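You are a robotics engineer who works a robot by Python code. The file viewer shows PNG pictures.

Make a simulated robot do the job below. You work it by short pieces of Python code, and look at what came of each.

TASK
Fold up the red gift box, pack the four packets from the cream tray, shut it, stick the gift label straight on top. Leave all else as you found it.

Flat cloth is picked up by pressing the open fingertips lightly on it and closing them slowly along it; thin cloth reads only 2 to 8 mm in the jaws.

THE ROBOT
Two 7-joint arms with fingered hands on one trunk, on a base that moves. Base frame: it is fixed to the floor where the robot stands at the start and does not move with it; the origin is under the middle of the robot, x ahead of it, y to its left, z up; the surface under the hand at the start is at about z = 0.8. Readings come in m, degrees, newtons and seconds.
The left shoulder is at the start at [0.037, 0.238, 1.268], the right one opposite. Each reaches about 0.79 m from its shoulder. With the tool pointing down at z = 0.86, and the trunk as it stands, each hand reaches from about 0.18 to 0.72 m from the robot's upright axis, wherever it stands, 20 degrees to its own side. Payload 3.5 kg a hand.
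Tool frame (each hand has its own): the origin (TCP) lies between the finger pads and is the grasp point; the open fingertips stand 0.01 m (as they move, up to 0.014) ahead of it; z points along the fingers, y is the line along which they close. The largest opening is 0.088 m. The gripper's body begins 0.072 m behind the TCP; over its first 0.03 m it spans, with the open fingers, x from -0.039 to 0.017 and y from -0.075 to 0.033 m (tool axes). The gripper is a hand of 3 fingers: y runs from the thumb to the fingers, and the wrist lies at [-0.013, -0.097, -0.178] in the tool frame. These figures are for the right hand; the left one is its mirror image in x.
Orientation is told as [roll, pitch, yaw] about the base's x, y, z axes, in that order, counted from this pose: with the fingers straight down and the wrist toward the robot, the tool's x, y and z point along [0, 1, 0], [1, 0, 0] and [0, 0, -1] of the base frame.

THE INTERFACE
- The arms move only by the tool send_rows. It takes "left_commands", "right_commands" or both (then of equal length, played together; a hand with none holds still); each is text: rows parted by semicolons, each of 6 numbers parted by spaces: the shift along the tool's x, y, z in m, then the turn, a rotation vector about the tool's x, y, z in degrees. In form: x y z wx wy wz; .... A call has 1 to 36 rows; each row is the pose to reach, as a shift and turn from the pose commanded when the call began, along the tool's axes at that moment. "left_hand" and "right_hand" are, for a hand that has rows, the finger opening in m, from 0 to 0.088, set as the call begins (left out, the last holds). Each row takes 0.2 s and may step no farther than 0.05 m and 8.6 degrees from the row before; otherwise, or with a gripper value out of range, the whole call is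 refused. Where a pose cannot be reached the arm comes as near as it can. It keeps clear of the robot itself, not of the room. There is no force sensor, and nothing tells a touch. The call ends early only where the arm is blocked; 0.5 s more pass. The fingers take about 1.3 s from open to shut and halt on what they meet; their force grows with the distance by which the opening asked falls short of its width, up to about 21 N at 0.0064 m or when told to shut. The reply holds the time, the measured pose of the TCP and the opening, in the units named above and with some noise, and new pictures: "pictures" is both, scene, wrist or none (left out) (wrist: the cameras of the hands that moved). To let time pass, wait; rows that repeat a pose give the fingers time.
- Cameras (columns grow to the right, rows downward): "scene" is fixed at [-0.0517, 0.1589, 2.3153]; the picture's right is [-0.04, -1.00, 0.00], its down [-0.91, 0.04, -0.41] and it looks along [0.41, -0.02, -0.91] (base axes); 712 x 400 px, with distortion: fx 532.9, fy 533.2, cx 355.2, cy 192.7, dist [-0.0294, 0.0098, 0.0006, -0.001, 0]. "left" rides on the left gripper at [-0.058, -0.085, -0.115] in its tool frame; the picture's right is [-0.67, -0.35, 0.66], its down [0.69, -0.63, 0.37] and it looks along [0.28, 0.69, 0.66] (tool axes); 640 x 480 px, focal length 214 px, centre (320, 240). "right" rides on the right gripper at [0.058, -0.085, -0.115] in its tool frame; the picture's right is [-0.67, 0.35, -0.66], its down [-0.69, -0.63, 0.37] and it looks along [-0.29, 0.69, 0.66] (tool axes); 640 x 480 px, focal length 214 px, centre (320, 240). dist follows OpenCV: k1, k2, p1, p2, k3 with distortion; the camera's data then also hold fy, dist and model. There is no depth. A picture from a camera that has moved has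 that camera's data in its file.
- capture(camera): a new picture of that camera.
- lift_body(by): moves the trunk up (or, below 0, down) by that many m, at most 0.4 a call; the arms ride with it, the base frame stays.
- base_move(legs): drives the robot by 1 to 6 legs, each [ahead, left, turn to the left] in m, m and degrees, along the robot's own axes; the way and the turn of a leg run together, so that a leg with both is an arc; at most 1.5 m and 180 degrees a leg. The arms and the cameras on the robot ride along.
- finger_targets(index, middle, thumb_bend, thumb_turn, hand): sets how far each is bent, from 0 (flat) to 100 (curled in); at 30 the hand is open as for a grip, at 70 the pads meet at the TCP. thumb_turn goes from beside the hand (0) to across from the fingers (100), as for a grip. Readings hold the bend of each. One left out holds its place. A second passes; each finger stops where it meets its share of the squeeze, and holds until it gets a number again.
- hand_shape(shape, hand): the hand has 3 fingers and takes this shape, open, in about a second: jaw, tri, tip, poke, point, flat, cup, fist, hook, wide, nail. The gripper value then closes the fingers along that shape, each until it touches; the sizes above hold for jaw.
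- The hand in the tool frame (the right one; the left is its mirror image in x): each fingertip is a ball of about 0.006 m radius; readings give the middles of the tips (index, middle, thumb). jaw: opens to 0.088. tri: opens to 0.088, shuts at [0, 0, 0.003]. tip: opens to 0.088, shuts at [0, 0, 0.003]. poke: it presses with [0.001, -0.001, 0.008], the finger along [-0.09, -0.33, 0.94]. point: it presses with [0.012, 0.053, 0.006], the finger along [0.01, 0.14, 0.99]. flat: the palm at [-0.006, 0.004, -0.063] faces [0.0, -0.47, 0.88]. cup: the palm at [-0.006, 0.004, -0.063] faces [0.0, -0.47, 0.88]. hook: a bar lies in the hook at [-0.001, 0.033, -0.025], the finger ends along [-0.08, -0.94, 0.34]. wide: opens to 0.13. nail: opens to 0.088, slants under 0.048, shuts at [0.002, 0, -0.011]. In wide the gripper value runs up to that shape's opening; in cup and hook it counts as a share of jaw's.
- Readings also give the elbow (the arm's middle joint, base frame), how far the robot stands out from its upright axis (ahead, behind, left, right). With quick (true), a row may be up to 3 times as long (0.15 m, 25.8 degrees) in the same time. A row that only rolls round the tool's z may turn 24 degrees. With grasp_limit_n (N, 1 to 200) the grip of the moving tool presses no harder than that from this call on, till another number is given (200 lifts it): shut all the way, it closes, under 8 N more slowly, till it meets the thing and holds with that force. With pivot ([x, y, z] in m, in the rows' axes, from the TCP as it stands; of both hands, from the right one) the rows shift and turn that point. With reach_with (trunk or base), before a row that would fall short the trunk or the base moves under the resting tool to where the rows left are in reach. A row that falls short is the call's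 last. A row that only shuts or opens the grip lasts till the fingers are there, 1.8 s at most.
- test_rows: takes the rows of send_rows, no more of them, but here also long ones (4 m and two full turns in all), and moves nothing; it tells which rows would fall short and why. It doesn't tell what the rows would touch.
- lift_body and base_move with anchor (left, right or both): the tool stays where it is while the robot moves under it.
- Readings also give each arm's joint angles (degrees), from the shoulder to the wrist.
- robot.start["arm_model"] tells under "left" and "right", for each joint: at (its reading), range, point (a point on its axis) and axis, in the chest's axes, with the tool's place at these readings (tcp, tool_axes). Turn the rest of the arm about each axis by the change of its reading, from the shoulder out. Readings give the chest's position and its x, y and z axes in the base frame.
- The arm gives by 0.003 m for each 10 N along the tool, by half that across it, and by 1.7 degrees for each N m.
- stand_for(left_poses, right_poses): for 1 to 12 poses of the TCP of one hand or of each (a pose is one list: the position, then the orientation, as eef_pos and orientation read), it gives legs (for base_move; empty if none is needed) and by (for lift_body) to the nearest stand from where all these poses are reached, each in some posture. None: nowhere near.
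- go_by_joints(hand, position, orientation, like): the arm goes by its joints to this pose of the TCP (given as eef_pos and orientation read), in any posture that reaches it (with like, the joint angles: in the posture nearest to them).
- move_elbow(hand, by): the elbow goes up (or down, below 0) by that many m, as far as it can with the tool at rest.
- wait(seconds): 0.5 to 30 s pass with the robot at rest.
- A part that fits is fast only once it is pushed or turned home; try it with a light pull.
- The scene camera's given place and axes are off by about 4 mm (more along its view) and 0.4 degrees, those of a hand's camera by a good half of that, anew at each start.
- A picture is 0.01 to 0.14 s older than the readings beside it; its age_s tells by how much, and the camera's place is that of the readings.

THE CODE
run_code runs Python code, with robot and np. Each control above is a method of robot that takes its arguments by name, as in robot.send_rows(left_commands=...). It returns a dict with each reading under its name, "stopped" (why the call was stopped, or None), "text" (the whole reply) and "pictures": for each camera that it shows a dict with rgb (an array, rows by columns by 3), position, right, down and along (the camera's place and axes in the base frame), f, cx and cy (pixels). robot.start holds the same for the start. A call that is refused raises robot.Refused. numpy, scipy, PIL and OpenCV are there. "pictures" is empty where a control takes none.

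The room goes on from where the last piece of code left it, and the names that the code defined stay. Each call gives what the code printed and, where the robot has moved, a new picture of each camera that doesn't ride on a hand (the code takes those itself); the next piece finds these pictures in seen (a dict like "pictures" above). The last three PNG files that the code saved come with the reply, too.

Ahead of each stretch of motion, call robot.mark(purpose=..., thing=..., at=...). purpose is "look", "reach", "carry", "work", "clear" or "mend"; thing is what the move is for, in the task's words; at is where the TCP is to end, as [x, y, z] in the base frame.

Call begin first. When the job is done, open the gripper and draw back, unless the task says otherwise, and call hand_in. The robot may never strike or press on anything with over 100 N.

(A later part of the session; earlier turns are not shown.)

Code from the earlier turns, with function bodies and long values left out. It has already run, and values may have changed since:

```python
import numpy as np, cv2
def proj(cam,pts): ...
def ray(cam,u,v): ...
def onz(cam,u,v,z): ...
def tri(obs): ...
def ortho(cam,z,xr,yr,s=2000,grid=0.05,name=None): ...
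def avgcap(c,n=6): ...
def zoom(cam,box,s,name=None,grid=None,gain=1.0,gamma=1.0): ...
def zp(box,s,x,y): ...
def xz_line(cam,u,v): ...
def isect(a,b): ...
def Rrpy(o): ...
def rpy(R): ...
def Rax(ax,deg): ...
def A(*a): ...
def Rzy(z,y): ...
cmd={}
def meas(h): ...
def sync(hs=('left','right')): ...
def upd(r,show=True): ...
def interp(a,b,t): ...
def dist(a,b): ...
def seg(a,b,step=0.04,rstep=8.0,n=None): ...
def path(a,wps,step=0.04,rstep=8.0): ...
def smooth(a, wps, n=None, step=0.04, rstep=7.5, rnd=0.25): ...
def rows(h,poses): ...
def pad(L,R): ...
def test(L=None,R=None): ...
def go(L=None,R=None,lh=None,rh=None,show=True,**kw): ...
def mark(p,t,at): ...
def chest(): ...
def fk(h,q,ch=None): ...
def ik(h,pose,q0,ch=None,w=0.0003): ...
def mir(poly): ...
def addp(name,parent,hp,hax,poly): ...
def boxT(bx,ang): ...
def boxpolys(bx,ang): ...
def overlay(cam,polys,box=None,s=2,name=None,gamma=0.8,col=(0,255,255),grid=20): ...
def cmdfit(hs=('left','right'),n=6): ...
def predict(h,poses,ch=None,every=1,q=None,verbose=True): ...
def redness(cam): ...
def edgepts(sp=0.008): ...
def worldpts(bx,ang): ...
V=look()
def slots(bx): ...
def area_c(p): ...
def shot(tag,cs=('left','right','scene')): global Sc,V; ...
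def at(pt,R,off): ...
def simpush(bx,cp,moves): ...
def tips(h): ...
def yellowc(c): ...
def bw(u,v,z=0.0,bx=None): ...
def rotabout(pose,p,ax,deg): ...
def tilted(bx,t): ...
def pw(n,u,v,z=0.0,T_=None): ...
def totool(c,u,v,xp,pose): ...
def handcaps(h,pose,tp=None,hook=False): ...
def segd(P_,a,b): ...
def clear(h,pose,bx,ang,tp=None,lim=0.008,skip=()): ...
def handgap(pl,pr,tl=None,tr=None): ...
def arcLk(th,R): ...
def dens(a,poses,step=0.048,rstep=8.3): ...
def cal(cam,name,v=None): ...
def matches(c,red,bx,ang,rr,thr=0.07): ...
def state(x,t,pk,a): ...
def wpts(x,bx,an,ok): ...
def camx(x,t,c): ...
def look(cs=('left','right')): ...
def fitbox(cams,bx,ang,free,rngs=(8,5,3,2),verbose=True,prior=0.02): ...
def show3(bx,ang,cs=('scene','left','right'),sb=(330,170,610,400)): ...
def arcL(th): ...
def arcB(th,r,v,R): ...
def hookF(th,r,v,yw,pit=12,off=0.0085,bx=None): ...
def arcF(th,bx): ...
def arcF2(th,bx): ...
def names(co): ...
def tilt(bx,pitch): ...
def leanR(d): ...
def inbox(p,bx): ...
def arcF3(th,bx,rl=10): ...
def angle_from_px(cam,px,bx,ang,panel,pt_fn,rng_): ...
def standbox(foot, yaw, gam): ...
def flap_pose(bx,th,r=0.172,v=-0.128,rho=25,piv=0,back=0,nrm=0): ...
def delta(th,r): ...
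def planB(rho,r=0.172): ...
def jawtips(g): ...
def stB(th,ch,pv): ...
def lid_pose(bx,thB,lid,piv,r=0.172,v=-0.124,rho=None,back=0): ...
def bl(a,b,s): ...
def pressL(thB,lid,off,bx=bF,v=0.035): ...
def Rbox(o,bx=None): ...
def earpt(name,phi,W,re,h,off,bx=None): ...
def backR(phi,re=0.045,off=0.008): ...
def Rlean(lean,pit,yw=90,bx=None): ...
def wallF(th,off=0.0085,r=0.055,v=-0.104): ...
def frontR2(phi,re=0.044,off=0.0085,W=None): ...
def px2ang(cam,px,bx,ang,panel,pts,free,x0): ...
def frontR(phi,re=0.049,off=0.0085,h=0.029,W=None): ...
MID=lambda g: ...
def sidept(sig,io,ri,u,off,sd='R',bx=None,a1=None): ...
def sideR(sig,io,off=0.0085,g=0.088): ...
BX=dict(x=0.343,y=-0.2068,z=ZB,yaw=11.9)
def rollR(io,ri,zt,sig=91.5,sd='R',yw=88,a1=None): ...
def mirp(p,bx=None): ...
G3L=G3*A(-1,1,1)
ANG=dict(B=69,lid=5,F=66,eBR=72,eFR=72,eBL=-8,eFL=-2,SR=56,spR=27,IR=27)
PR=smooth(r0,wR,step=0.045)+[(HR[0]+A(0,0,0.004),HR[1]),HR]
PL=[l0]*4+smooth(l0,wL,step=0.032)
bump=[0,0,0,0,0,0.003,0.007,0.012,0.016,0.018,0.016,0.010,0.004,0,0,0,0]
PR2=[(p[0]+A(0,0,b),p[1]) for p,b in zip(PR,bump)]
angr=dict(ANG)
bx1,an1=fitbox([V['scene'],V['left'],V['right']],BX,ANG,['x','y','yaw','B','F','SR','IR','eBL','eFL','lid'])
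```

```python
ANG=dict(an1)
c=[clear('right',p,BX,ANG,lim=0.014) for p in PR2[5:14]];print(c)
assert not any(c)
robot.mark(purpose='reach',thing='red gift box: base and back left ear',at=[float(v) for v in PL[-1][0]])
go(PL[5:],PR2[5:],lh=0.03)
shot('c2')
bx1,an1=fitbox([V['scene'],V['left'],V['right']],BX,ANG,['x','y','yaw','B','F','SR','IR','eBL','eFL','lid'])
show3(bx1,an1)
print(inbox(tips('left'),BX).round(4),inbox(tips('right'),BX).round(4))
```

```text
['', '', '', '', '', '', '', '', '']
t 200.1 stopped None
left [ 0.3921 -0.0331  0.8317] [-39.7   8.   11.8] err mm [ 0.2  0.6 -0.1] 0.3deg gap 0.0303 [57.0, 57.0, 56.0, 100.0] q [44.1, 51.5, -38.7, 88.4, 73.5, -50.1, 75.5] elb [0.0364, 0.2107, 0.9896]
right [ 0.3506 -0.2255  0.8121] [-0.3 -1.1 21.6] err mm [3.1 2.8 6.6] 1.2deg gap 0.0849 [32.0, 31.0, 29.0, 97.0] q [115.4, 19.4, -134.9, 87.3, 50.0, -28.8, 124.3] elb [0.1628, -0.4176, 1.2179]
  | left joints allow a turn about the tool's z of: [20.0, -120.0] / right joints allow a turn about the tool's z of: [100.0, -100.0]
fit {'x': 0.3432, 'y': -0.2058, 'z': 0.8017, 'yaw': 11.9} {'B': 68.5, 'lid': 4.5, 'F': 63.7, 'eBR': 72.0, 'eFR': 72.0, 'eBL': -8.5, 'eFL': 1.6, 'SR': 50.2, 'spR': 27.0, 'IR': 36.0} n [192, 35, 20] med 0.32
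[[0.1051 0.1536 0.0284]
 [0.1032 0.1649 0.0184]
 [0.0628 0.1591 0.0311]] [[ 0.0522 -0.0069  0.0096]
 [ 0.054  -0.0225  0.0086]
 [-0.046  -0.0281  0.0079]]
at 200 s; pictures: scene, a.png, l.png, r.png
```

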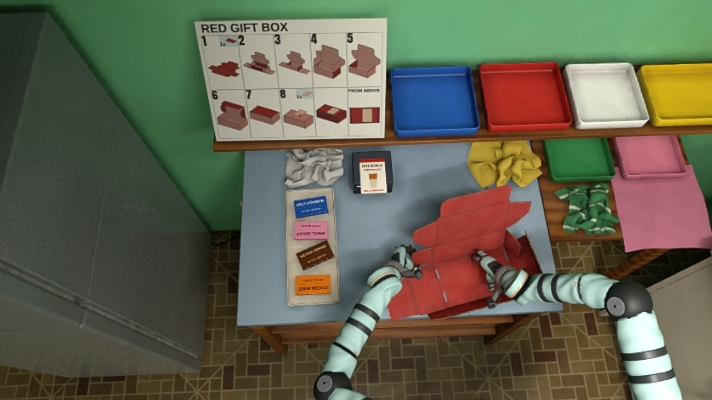

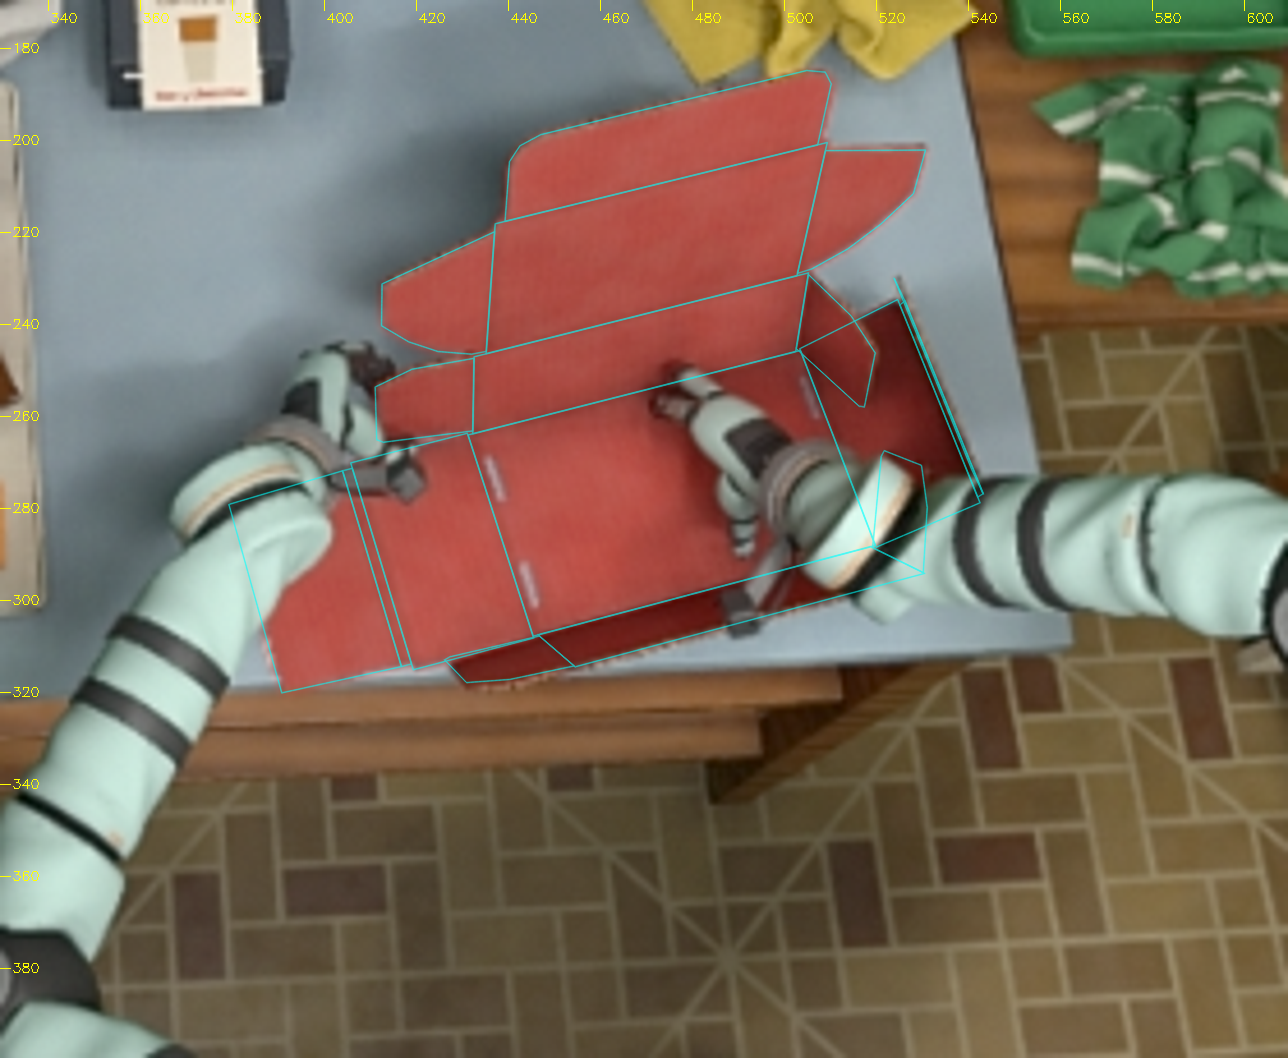

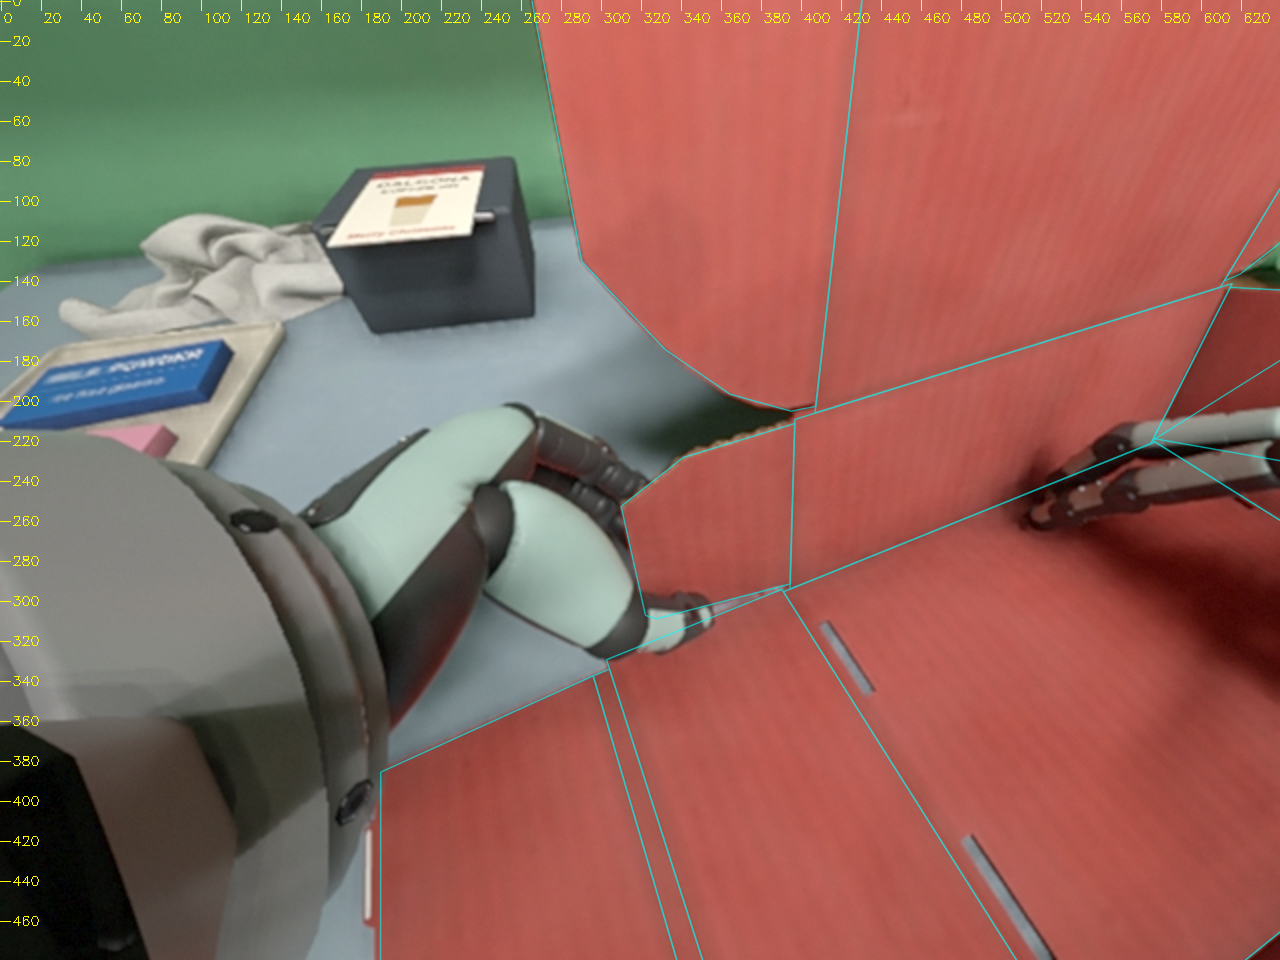

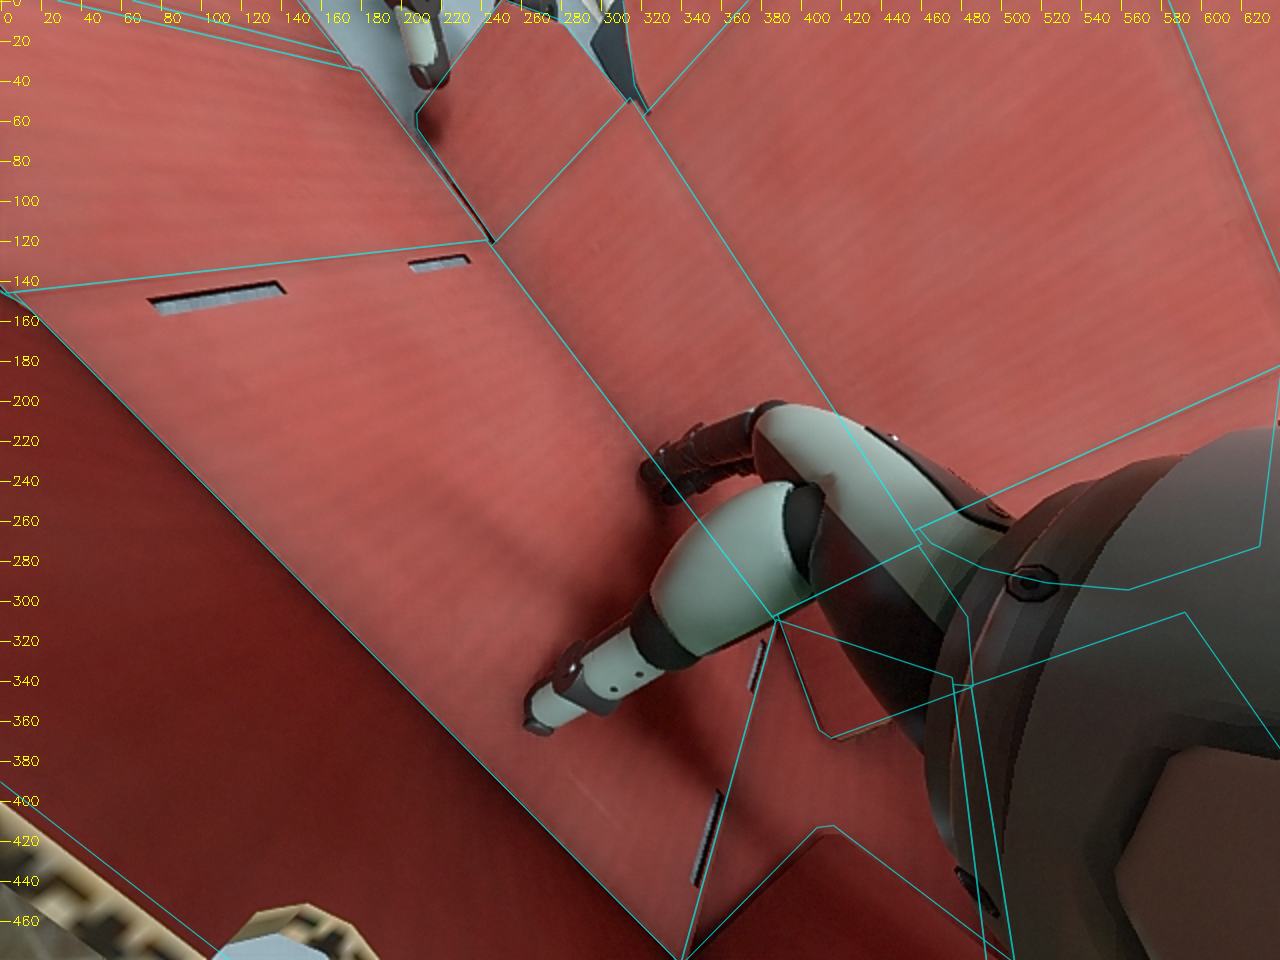

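```python
BX=dict(bx1);ANG=dict(an1,F=65,eFL=-2)
phis=[-5,15,38,62,86,108,124,130]
PLb=[mirp(backR(p)[0]) for p in phis]
for ph,p in zip(phis,PLb):
    W=backR(ph)[1]
    print(ph,p[0].round(3),np.round(rpy(p[1])),clear('left',p,BX,dict(ANG,B=W,eBL=ph),G3L,lim=0.008),handgap(p,cmd['right'],G3L))
PLb2=dens(cmd['left'],PLb)
print(len(PLb2),test(PLb2))
predict('left',PLb2);
# front ear candidates
for ph in [-2,10,30,60,90,110,130]:
    p,W=frontR(ph);p=mirp(p)
    print(ph,p[0].round(3),np.round(rpy(p[1])),clear('left',p,BX,dict(ANG,F=W,eFL=ph,eBL=72),G3L,lim=0.008),handgap(p,cmd['right'],G3L))
```

```text
-5 [ 0.378 -0.033  0.837] [-40.   8.  12.] index3/eBL:1 middle3/eBL:2 middle2/eBL:4 index2/eBL:5 (np.float64(0.1488177651625077), 'thumb3', 'index1')
15 [ 0.361 -0.036  0.843] [-39.   7.  15.] index3/eBL:1 middle3/eBL:5 index2/eBL:8 (np.float64(0.14885575554308678), 'thumb3', 'index1')
38 [ 0.344 -0.047  0.847] [-37.   6.  19.] index3/eBL:1 middle3/eBL:8 (np.float64(0.13956804319225286), 'cam', 'cam')
62 [ 0.334 -0.063  0.851] [-36.   4.  23.] index3/eBL:1 (np.float64(0.11164119651572181), 'cam', 'cam')
86 [ 0.333 -0.082  0.855] [-33.   2.  27.] index3/eBL:1 (np.float64(0.08333100905886014), 'cam', 'cam')
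108 [ 0.339 -0.101  0.857] [-30.   1.  31.] index3/eBL:1 (np.float64(0.06134429985818367), 'cam', 'cam')
124 [ 0.347 -0.113  0.856] [-28.   0.  34.] index3/eBL:1 index2/eBL:7 (np.float64(0.04096745873475937), 'cam', 'wrist')
130 [ 0.35  -0.116  0.856] [-28.   0.  34.] index3/eBL:1 index2/eBL:7 (np.float64(0.03618578876971527), 'cam', 'wrist')
8 every row is in reach
left fingertips at the last pose, as now bent (base frame): [[0.371, -0.109, 0.855], [0.364, -0.099, 0.849], [0.333, -0.129, 0.854]]
left max err 0.0mm 0.0deg elbow z min 0.938 end [0.052 0.133 0.938] wrist z 0.977 1.007 q [  44.   33.  -39.  108.   43. -100.  129.]
-2 [ 0.245 -0.076  0.837] [-10. -14. -28.] thumb3/eFL:-2 thumb2/eFL:-1 thumb1/eFL:5 (np.float64(0.09958805043936077), 'index1', 'cam')
10 [ 0.254 -0.073  0.84 ] [-10. -14. -28.] thumb2/eFL:1 thumb3/eFL:1 thumb1/eFL:7 (np.float64(0.10323533867712453), 'index1', 'cam')
30 [ 0.276 -0.073  0.843] [ -8. -15. -35.] thumb3/eFL:1 (np.float64(0.10467997135701718), 'index1', 'cam')
60 [ 0.296 -0.086  0.846] [ -5. -17. -45.] thumb3/eFL:1 (np.float64(0.09575909245844799), 'index1', 'cam')
90 [ 0.305 -0.109  0.852] [ -2. -19. -55.] thumb3/eFL:1 (np.float64(0.07565194698078774), 'index2', 'palm')
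110 [ 0.304 -0.128  0.855] [  0. -21. -61.] thumb3/eFL:1 (np.float64(0.059085010810749516), 'index1', 'cam')
130 [ 0.298 -0.146  0.855] [  2. -22. -68.] thumb3/eFL:1 (np.float64(0.03961457587730121), 'index1', 'cam')
at 200 s; pictures: scene
```

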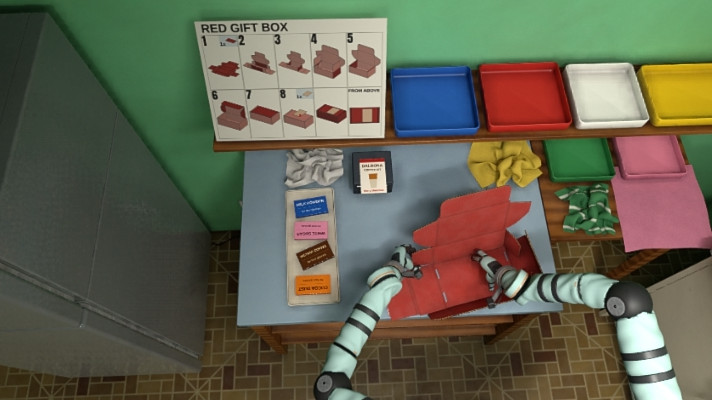

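```python
robot.mark(purpose='work',thing='red gift box: back left ear',at=[float(v) for v in PLb2[-1][0]])
go(PLb2)
shot('c3')
bx1,an1=fitbox([V['scene'],V['left'],V['right']],BX,dict(ANG,eBL=128,B=65),['x','y','yaw','B','F','SR','IR','eBL','eFL','lid'])
show3(bx1,an1)
print(inbox(tips('left'),BX).round(4),inbox(tips('right'),BX).round(4))
```

```text
t 202.9 stopped None
left [ 0.3498 -0.1178  0.8546] [-28.2   0.1  33.9] err mm [-0.6 -1.4 -0.9] 0.2deg gap 0.0295 [56.0, 57.0, 56.0, 100.0] q [45.7, 35.6, -41.7, 108.3, 44.4, -99.8, 131.5] elb [0.0593, 0.1401, 0.9475]
right [ 0.3494 -0.2267  0.8105] [-0.3 -1.1 21.6] err mm [1.9 1.6 5. ] 1.2deg gap 0.0857 [32.0, 30.0, 30.0, 97.0] q [115.8, 19.6, -134.9, 87.7, 50.1, -28.9, 124.4] elb [0.1648, -0.4155, 1.2143]
  | left joints allow a turn about the tool's z of: [360.0, -60.0]
fit {'x': 0.3434, 'y': -0.2057, 'z': 0.8017, 'yaw': 12.0} {'B': 70.1, 'lid': 4.8, 'F': 63.7, 'eBR': 72.0, 'eFR': 72.0, 'eBL': 74.0, 'eFL': -1.2, 'SR': 39.8, 'spR': 27.0, 'IR': 41.1} n [160, 32, 9] med 0.28
[[0.0456 0.0852 0.0518]
 [0.0414 0.0987 0.0453]
 [0.0053 0.0765 0.051 ]] [[ 0.0504 -0.0088  0.008 ]
 [ 0.0531 -0.0223  0.0064]
 [-0.0478 -0.03    0.0063]]
at 203 s; pictures: scene, a.png, l.png, r.png
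```

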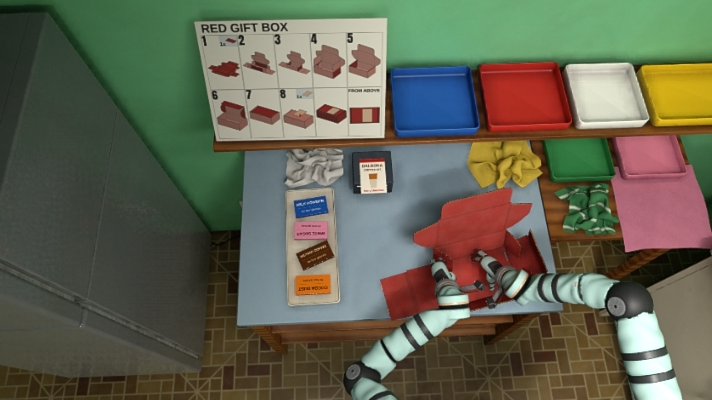

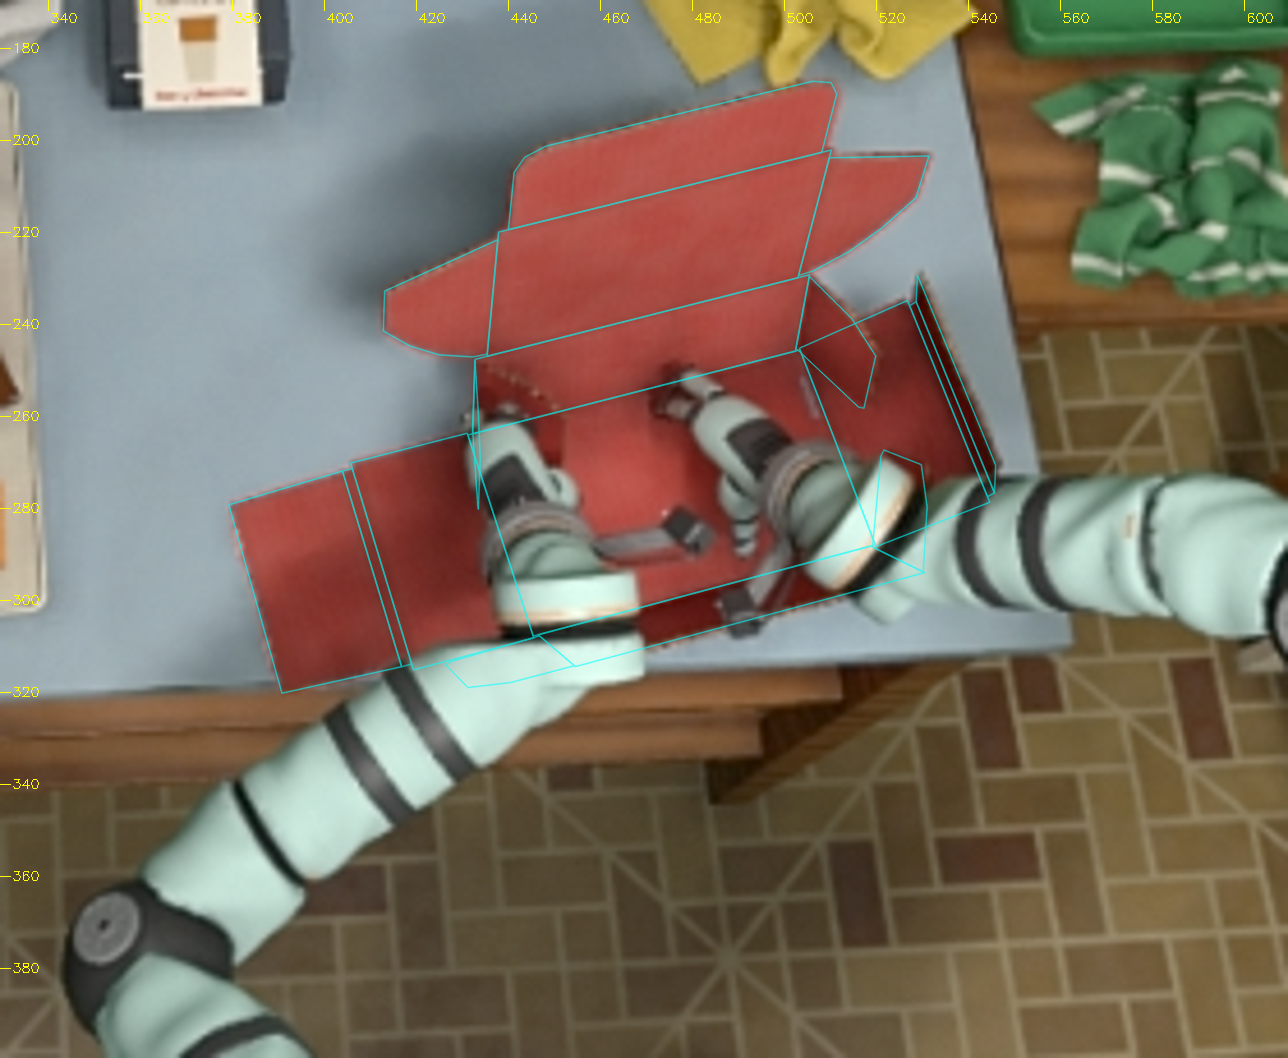

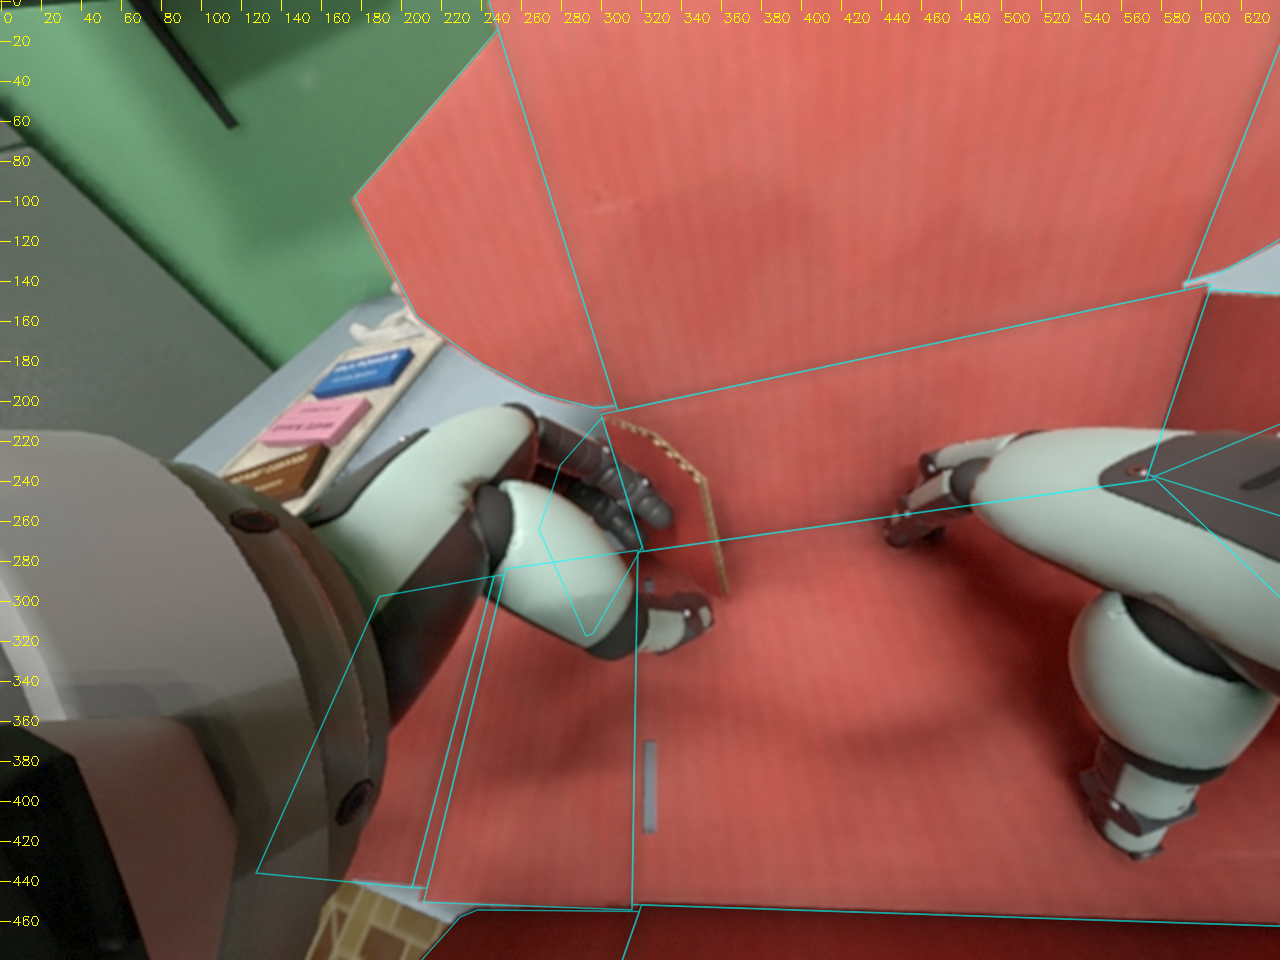

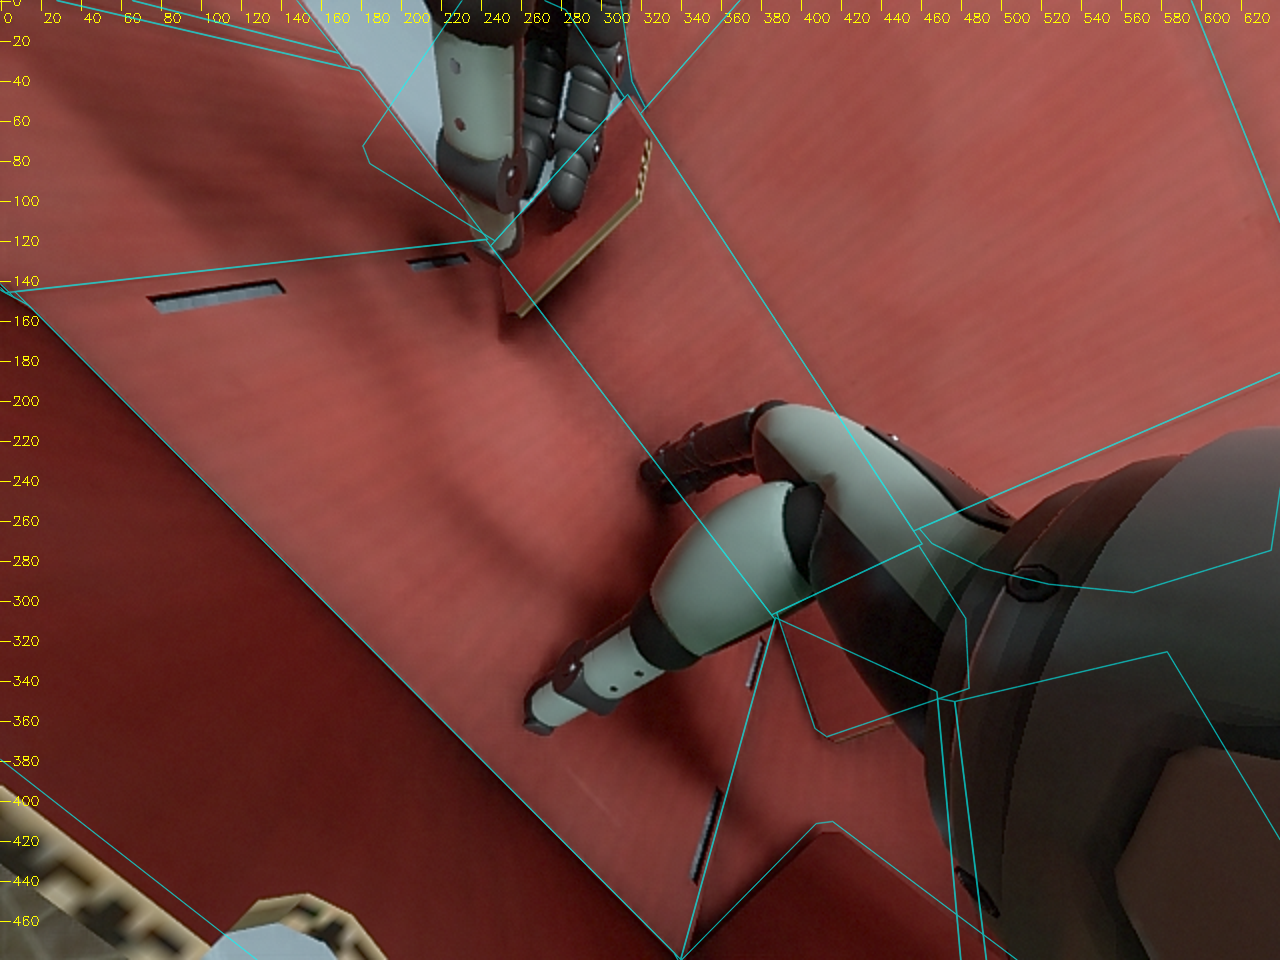

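```python
ANG.update(B=70,eBL=72,F=64,eFL=-1)
F0=64;ph0=-1
w1=mirp(backR(100)[0]);w1=(w1[0]+A(-0.012,0.004,0.018),Rbox([-24,-3,8]))
wa=mirp(frontR(ph0,off=0.020,h=0.104,W=F0)[0]);wb=mirp(frontR(ph0,off=0.018,h=0.066,W=F0)[0]);wc=mirp(frontR(ph0,off=0.017,h=0.033,W=F0)[0])
w2=interp(w1,wa,0.6);w2=(w2[0]+A(0,0.008,0.024),w2[1])
PLf=smooth(cmd['left'],[w1,w2,wa,wb,wc],step=0.035)
for p in PLf: print(inbox(p[0],BX).round(3),np.round(rpy(p[1])),clear('left',p,BX,ANG,G3L,lim=0.014))
print(test(PLf));predict('left',PLf);
```

```text
[0.02  0.095 0.059] [-27.  -1.  30.] middle2/eBL:-7 middle1/eBL:-3 middle3/eBL:2 index1/eBL:6 index2/eBL:7 index3/eBL:13
[0.01  0.108 0.068] [-25.  -2.  24.] middle2/eBL:-7 middle3/eBL:-5 index2/eBL:6 index3/eBL:8 middle1/eBL:11 index1/eBL:14
[-0.003  0.118  0.077] [-24.  -4.  17.] middle3/eBL:4 middle2/eBL:5 index2/eBL:10 index3/eBL:10
[-0.019  0.126  0.086] [-22.  -6.  10.] 
[-0.035  0.132  0.094] [-20.  -8.   4.] 
[-0.052  0.137  0.101] [-18. -10.  -3.] 
[-0.069  0.142  0.104] [-16. -11. -10.] 
[-0.086  0.145  0.103] [-14. -13. -17.] 
[-0.103  0.146  0.096] [-12. -14. -24.] 
[-0.104  0.147  0.073] [-10. -14. -28.] index3/eFL:4 middle3/eFL:11 thumb3/eFL:14
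[-0.089  0.147  0.045] [-10. -14. -28.] index3/eFL:5 thumb3/eFL:5 middle3/eFL:12
[-0.082  0.147  0.032] [-10. -14. -28.] thumb3/eFL:2 thumb2/eFL:3 index3/eFL:5 thumb1/eFL:8 middle3/eFL:13
every row is in reach
left fingertips at the last pose, as now bent (base frame): [[0.249, -0.093, 0.836], [0.255, -0.081, 0.834], [0.215, -0.069, 0.827]]
left max err 0.0mm 0.0deg elbow z min 0.953 end [-0.025  0.261  1.012] wrist z 0.978 1.051 q [ 33.  65. -47. 126.  43. -47.  62.]
at 203 s; pictures: scene
```

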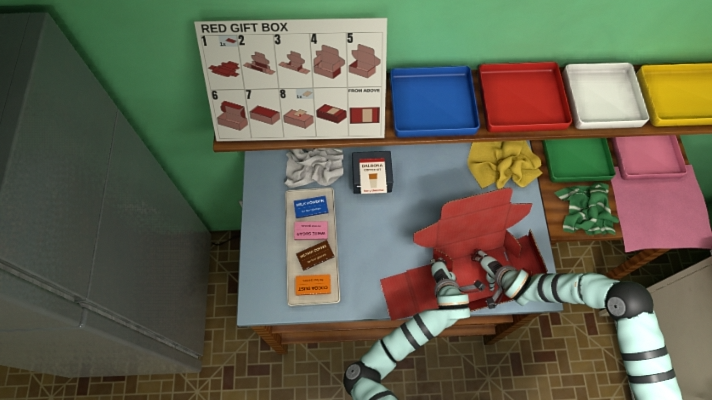

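```python
def frontL(phi,g=0.03,**k):
    p,W=frontR(phi,**k);p=mirp(p);th=p[0]+p[1]@G3L[2]
    return at(th,p[1],jawtips(g)[2]),W
gA=0.056;tpA=jawtips(gA)*A(-1,1,1)
wa=frontL(ph0,gA,off=0.030,h=0.108,W=F0)[0];wb=frontL(ph0,gA,off=0.026,h=0.070,W=F0)[0];wc=frontL(ph0,gA,off=0.022,h=0.036,W=F0)[0]
w2=interp(w1,wa,0.6);w2=(w2[0]+A(0,0.008,0.026),w2[1])
PLf=smooth(cmd['left'],[w1,w2,wa,wb,wc],step=0.03)
for p in PLf: print(inbox(p[0],BX).round(3),np.round(rpy(p[1])),clear('left',p,BX,ANG,tpA,lim=0.016))
t=test(PLf);print(t);assert 'every row is in reach' in t
robot.mark(purpose='reach',thing='red gift box: front left ear',at=[float(v) for v in PLf[-1][0]])
go(PLf,lh=gA)
shot('c4')
bx1,an1=fitbox([V['scene'],V['left'],V['right']],BX,dict(ANG,SR=50,IR=36),['x','y','yaw','B','F','eBL','eFL','lid'])
show3(bx1,an1)
print(inbox(tips('left'),BX).round(4),inbox(tips('right'),BX).round(4))
```

```text
[0.02  0.095 0.059] [-27.  -1.  30.] middle2/eBL:-8 middle3/eBL:-5 middle1/eBL:0 index2/eBL:2 index1/eBL:4 index3/eBL:6
[0.009 0.109 0.069] [-25.  -3.  23.] middle3/eBL:-6 middle2/eBL:-4 index2/eBL:1 index3/eBL:2 middle1/eBL:14 index1/eBL:15
[-0.005  0.118  0.078] [-23.  -4.  16.] middle3/eBL:-5 middle2/eBL:4 index3/eBL:7 index2/eBL:10
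[-0.021  0.125  0.088] [-22.  -6.  10.] middle3/eBL:12
[-0.038  0.13   0.097] [-20.  -8.   3.] 
[-0.056  0.134  0.104] [-18. -10.  -4.] 
[-0.074  0.137  0.107] [-16. -12. -11.] 
[-0.092  0.138  0.104] [-13. -13. -18.] 
[-0.108  0.139  0.094] [-11. -14. -26.] 
[-0.1    0.139  0.07 ] [-10. -14. -28.] index3/F:15 index3/eFL:15
[-0.085  0.139  0.046] [-10. -14. -28.] thumb3/eFL:9 thumb2/eFL:13
[-0.078  0.139  0.035] [-10. -14. -28.] thumb2/eFL:3 thumb3/eFL:3 thumb1/eFL:6
every row is in reach
left fingertips at the last pose, as now bent (base frame): [[0.254, -0.101, 0.839], [0.261, -0.088, 0.837], [0.22, -0.077, 0.83]]
t 205.9 stopped None
left [ 0.2388 -0.0855  0.8371] [-10.3 -13.9 -28.1] err mm [0.6 0.4 0.4] 0.3deg gap 0.0558 [45.0, 45.0, 45.0, 100.0] q [34.5, 63.3, -46.8, 126.1, 44.7, -49.4, 62.1] elb [-0.0156, 0.258, 1.0073]
right [ 0.3494 -0.2262  0.8106] [-0.3 -1.2 21.6] err mm [1.9 2.1 5.1] 1.3deg gap 0.0857 [32.0, 30.0, 30.0, 97.0] q [115.9, 19.7, -134.9, 87.8, 50.0, -28.9, 124.4] elb [0.1653, -0.4165, 1.2187]
  | left joints allow a turn about the tool's z of: [20.0, -100.0]
fit {'x': 0.3451, 'y': -0.2052, 'z': 0.8017, 'yaw': 12.0} {'B': 67.5, 'lid': 2.5, 'F': 62.3, 'eBR': 72.0, 'eFR': 72.0, 'eBL': 71.0, 'eFL': -4.0, 'SR': 50.0, 'spR': 27.0, 'IR': 36.0} n [150, 162, 15] med 0.38
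[[-0.0549  0.1129  0.0419]
 [-0.0457  0.1241  0.0388]
 [-0.1024  0.1605  0.025 ]] [[ 0.0505 -0.0083  0.0082]
 [ 0.0532 -0.0218  0.0066]
 [-0.0477 -0.0295  0.0063]]
at 206 s; pictures: scene, a.png, l.png, r.png
```

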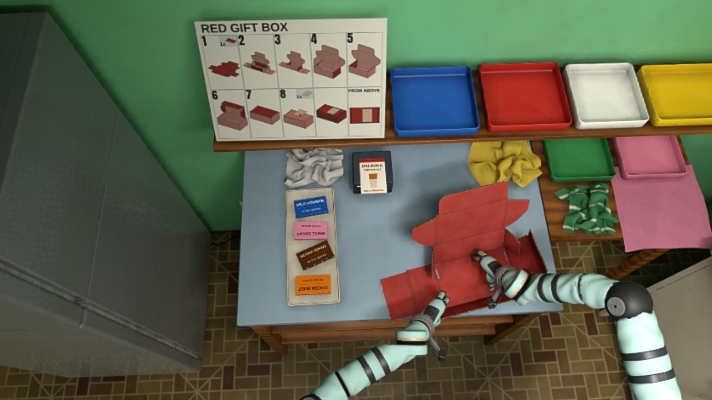

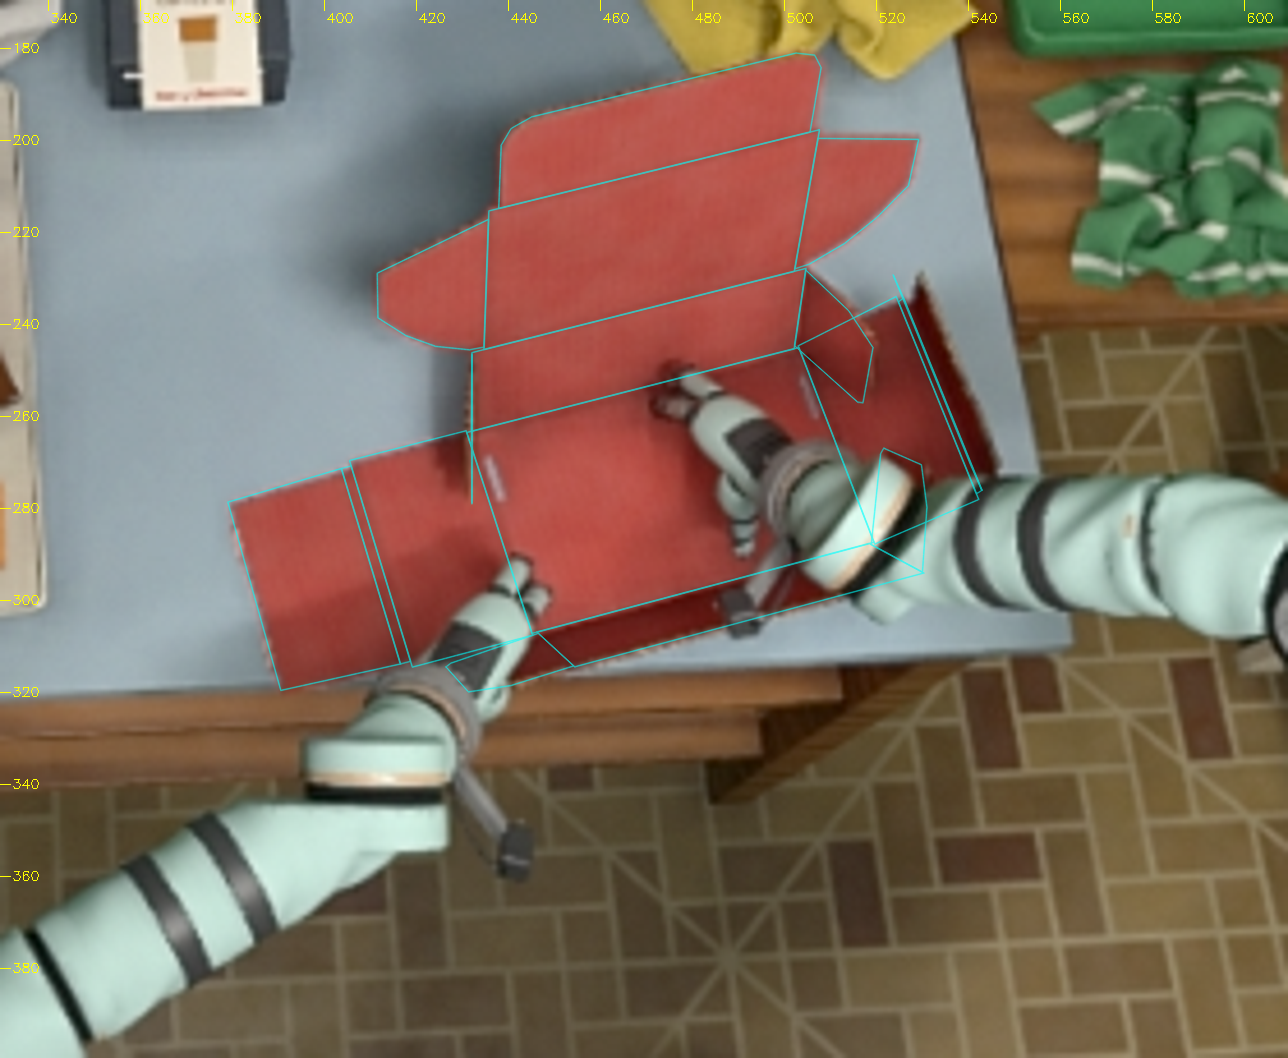

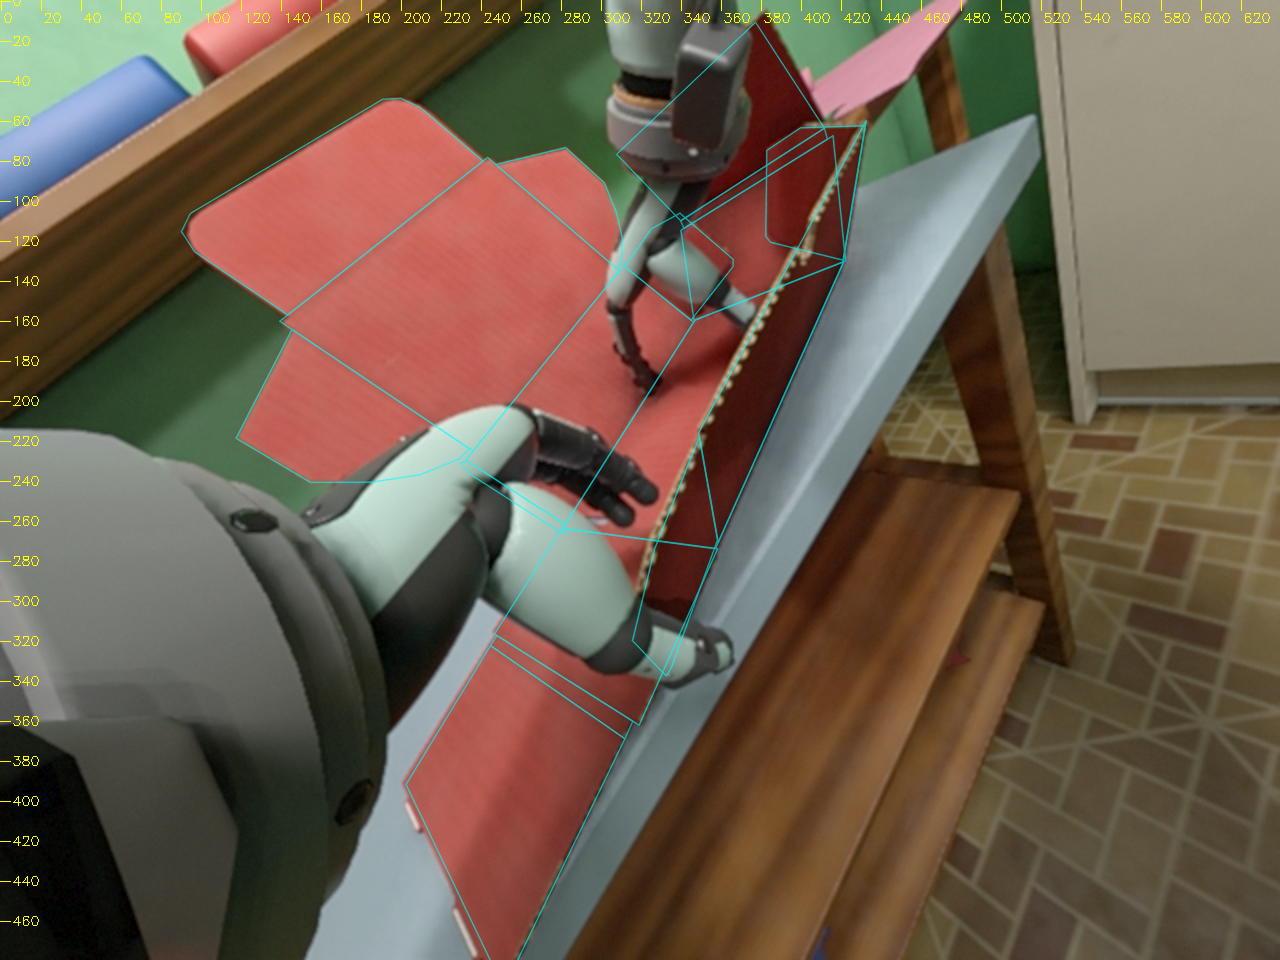

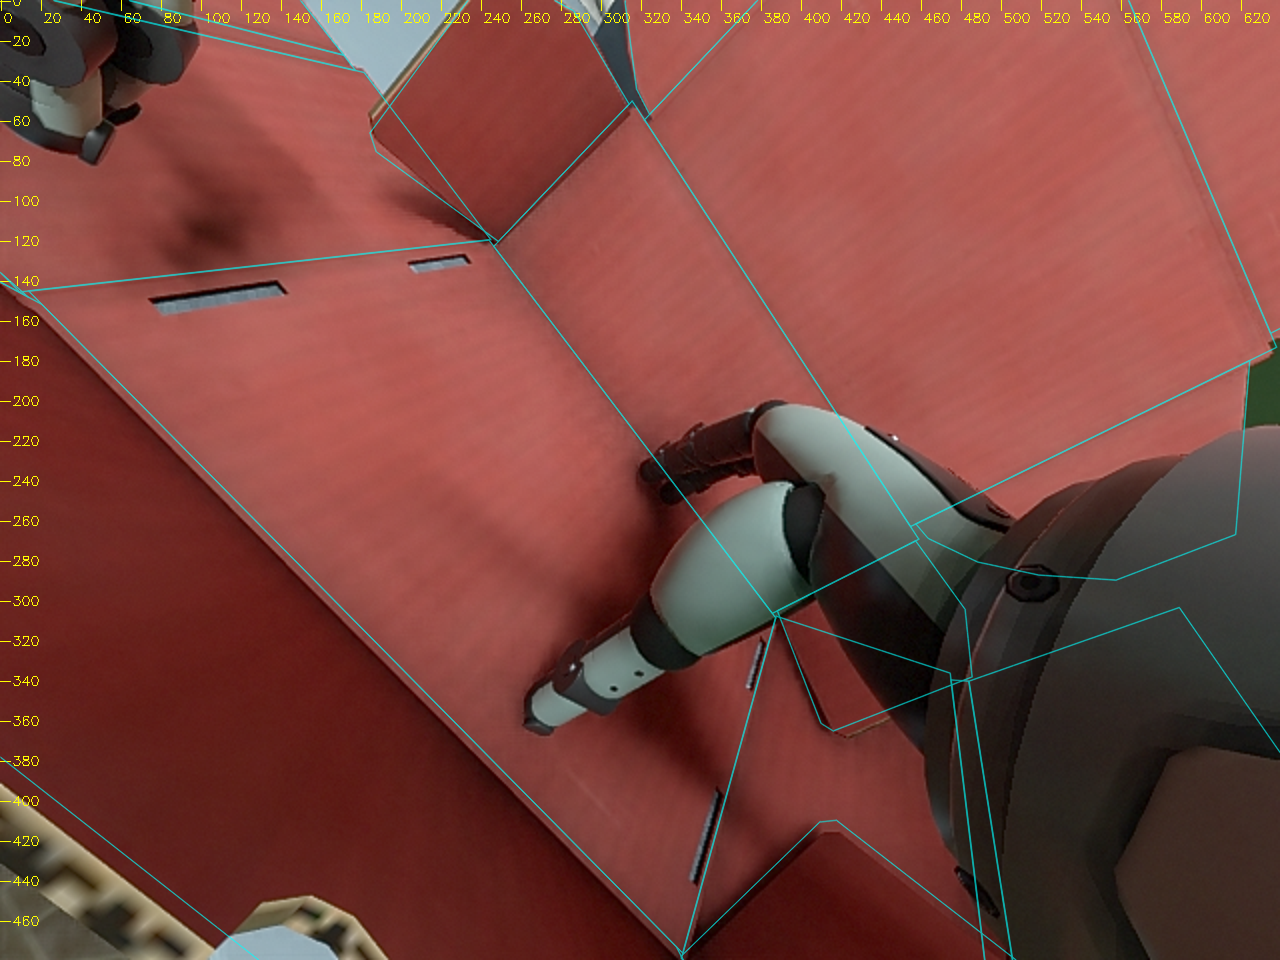

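```python
ANG.update(B=68,eBL=71,lid=3)
phis=[6,22,42,64,86,106,122,130]
PLf=[mirp(frontR(p)[0]) for p in phis]
for ph,p in zip(phis,PLf): print(ph,clear('left',p,BX,dict(ANG,F=frontR(ph)[1],eFL=ph),G3L,lim=0.010),round(handgap(p,cmd['right'],G3L)[0],3))
PLf=dens(cmd['left'],PLf);t=test(PLf);print(len(PLf),t);assert 'every row is in reach' in t
predict('left',PLf)
robot.mark(purpose='work',thing='red gift box: front left ear',at=[float(v) for v in PLf[-1][0]])
go(PLf,lh=0.03)
shot('c5')
bx1,an1=fitbox([V['scene'],V['left'],V['right']],BX,dict(ANG,SR=40,IR=40,F=72,eFL=128),['x','y','yaw','B','F','eBL','SR','IR','lid'])
show3(bx1,an1)
print(inbox(tips('left'),BX).round(4),inbox(tips('right'),BX).round(4))
```

```text
6 thumb2/eFL:0 thumb3/eFL:0 thumb1/eFL:6 0.102
22 thumb3/eFL:1 thumb2/eFL:7 0.104
42 thumb3/eFL:1 0.102
64 thumb3/eFL:1 0.094
86 thumb3/eFL:1 0.079
106 thumb3/eFL:1 0.063
122 thumb3/eFL:1 0.048
130 thumb3/eFL:1 0.04
8 every row is in reach
left fingertips at the last pose, as now bent (base frame): [[0.306, -0.178, 0.865], [0.319, -0.172, 0.866], [0.286, -0.116, 0.84]]
left max err 0.1mm 0.0deg elbow z min 1.017 end [0.062 0.216 1.039] wrist z 0.983 0.987 q [ 56.  58. -61. 103. 101. -28. -23.]
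t 208.0 stopped None
left [ 0.2965 -0.1447  0.8559] [  1.9 -22.2 -67.9] err mm [-1.6  1.1  0.6] 0.3deg gap 0.0337 [56.0, 56.0, 54.0, 100.0] q [62.6, 60.7, -70.3, 104.0, 103.1, -20.9, -25.0] elb [0.0746, 0.2214, 1.0708]
right [ 0.3513 -0.2262  0.8116] [-0.3 -1.2 21.7] err mm [3.8 2.1 6.1] 1.3deg gap 0.0807 [32.0, 29.0, 34.0, 97.0] q [115.9, 19.7, -134.8, 87.8, 50.0, -29.0, 124.4] elb [0.1653, -0.4165, 1.2187]
  | left joints allow a turn about the tool's z of: [230.0, 0.0]
fit {'x': 0.3455, 'y': -0.2061, 'z': 0.8017, 'yaw': 11.3} {'B': 66.8, 'lid': 3.2, 'F': 63.7, 'eBR': 72.0, 'eFR': 72.0, 'eBL': 65.0, 'eFL': 128.0, 'SR': 22.0, 'spR': 27.0, 'IR': 63.4} n [202, 43, 7] med 0.29
[[-0.0341  0.0483  0.0591]
 [-0.0199  0.0501  0.0588]
 [-0.0371  0.0928  0.0413]] [[ 0.0523 -0.0086  0.0092]
 [ 0.0555 -0.0218  0.0074]
 [-0.0459 -0.03    0.0073]]
at 208 s; pictures: scene, a.png, l.png, r.png
```

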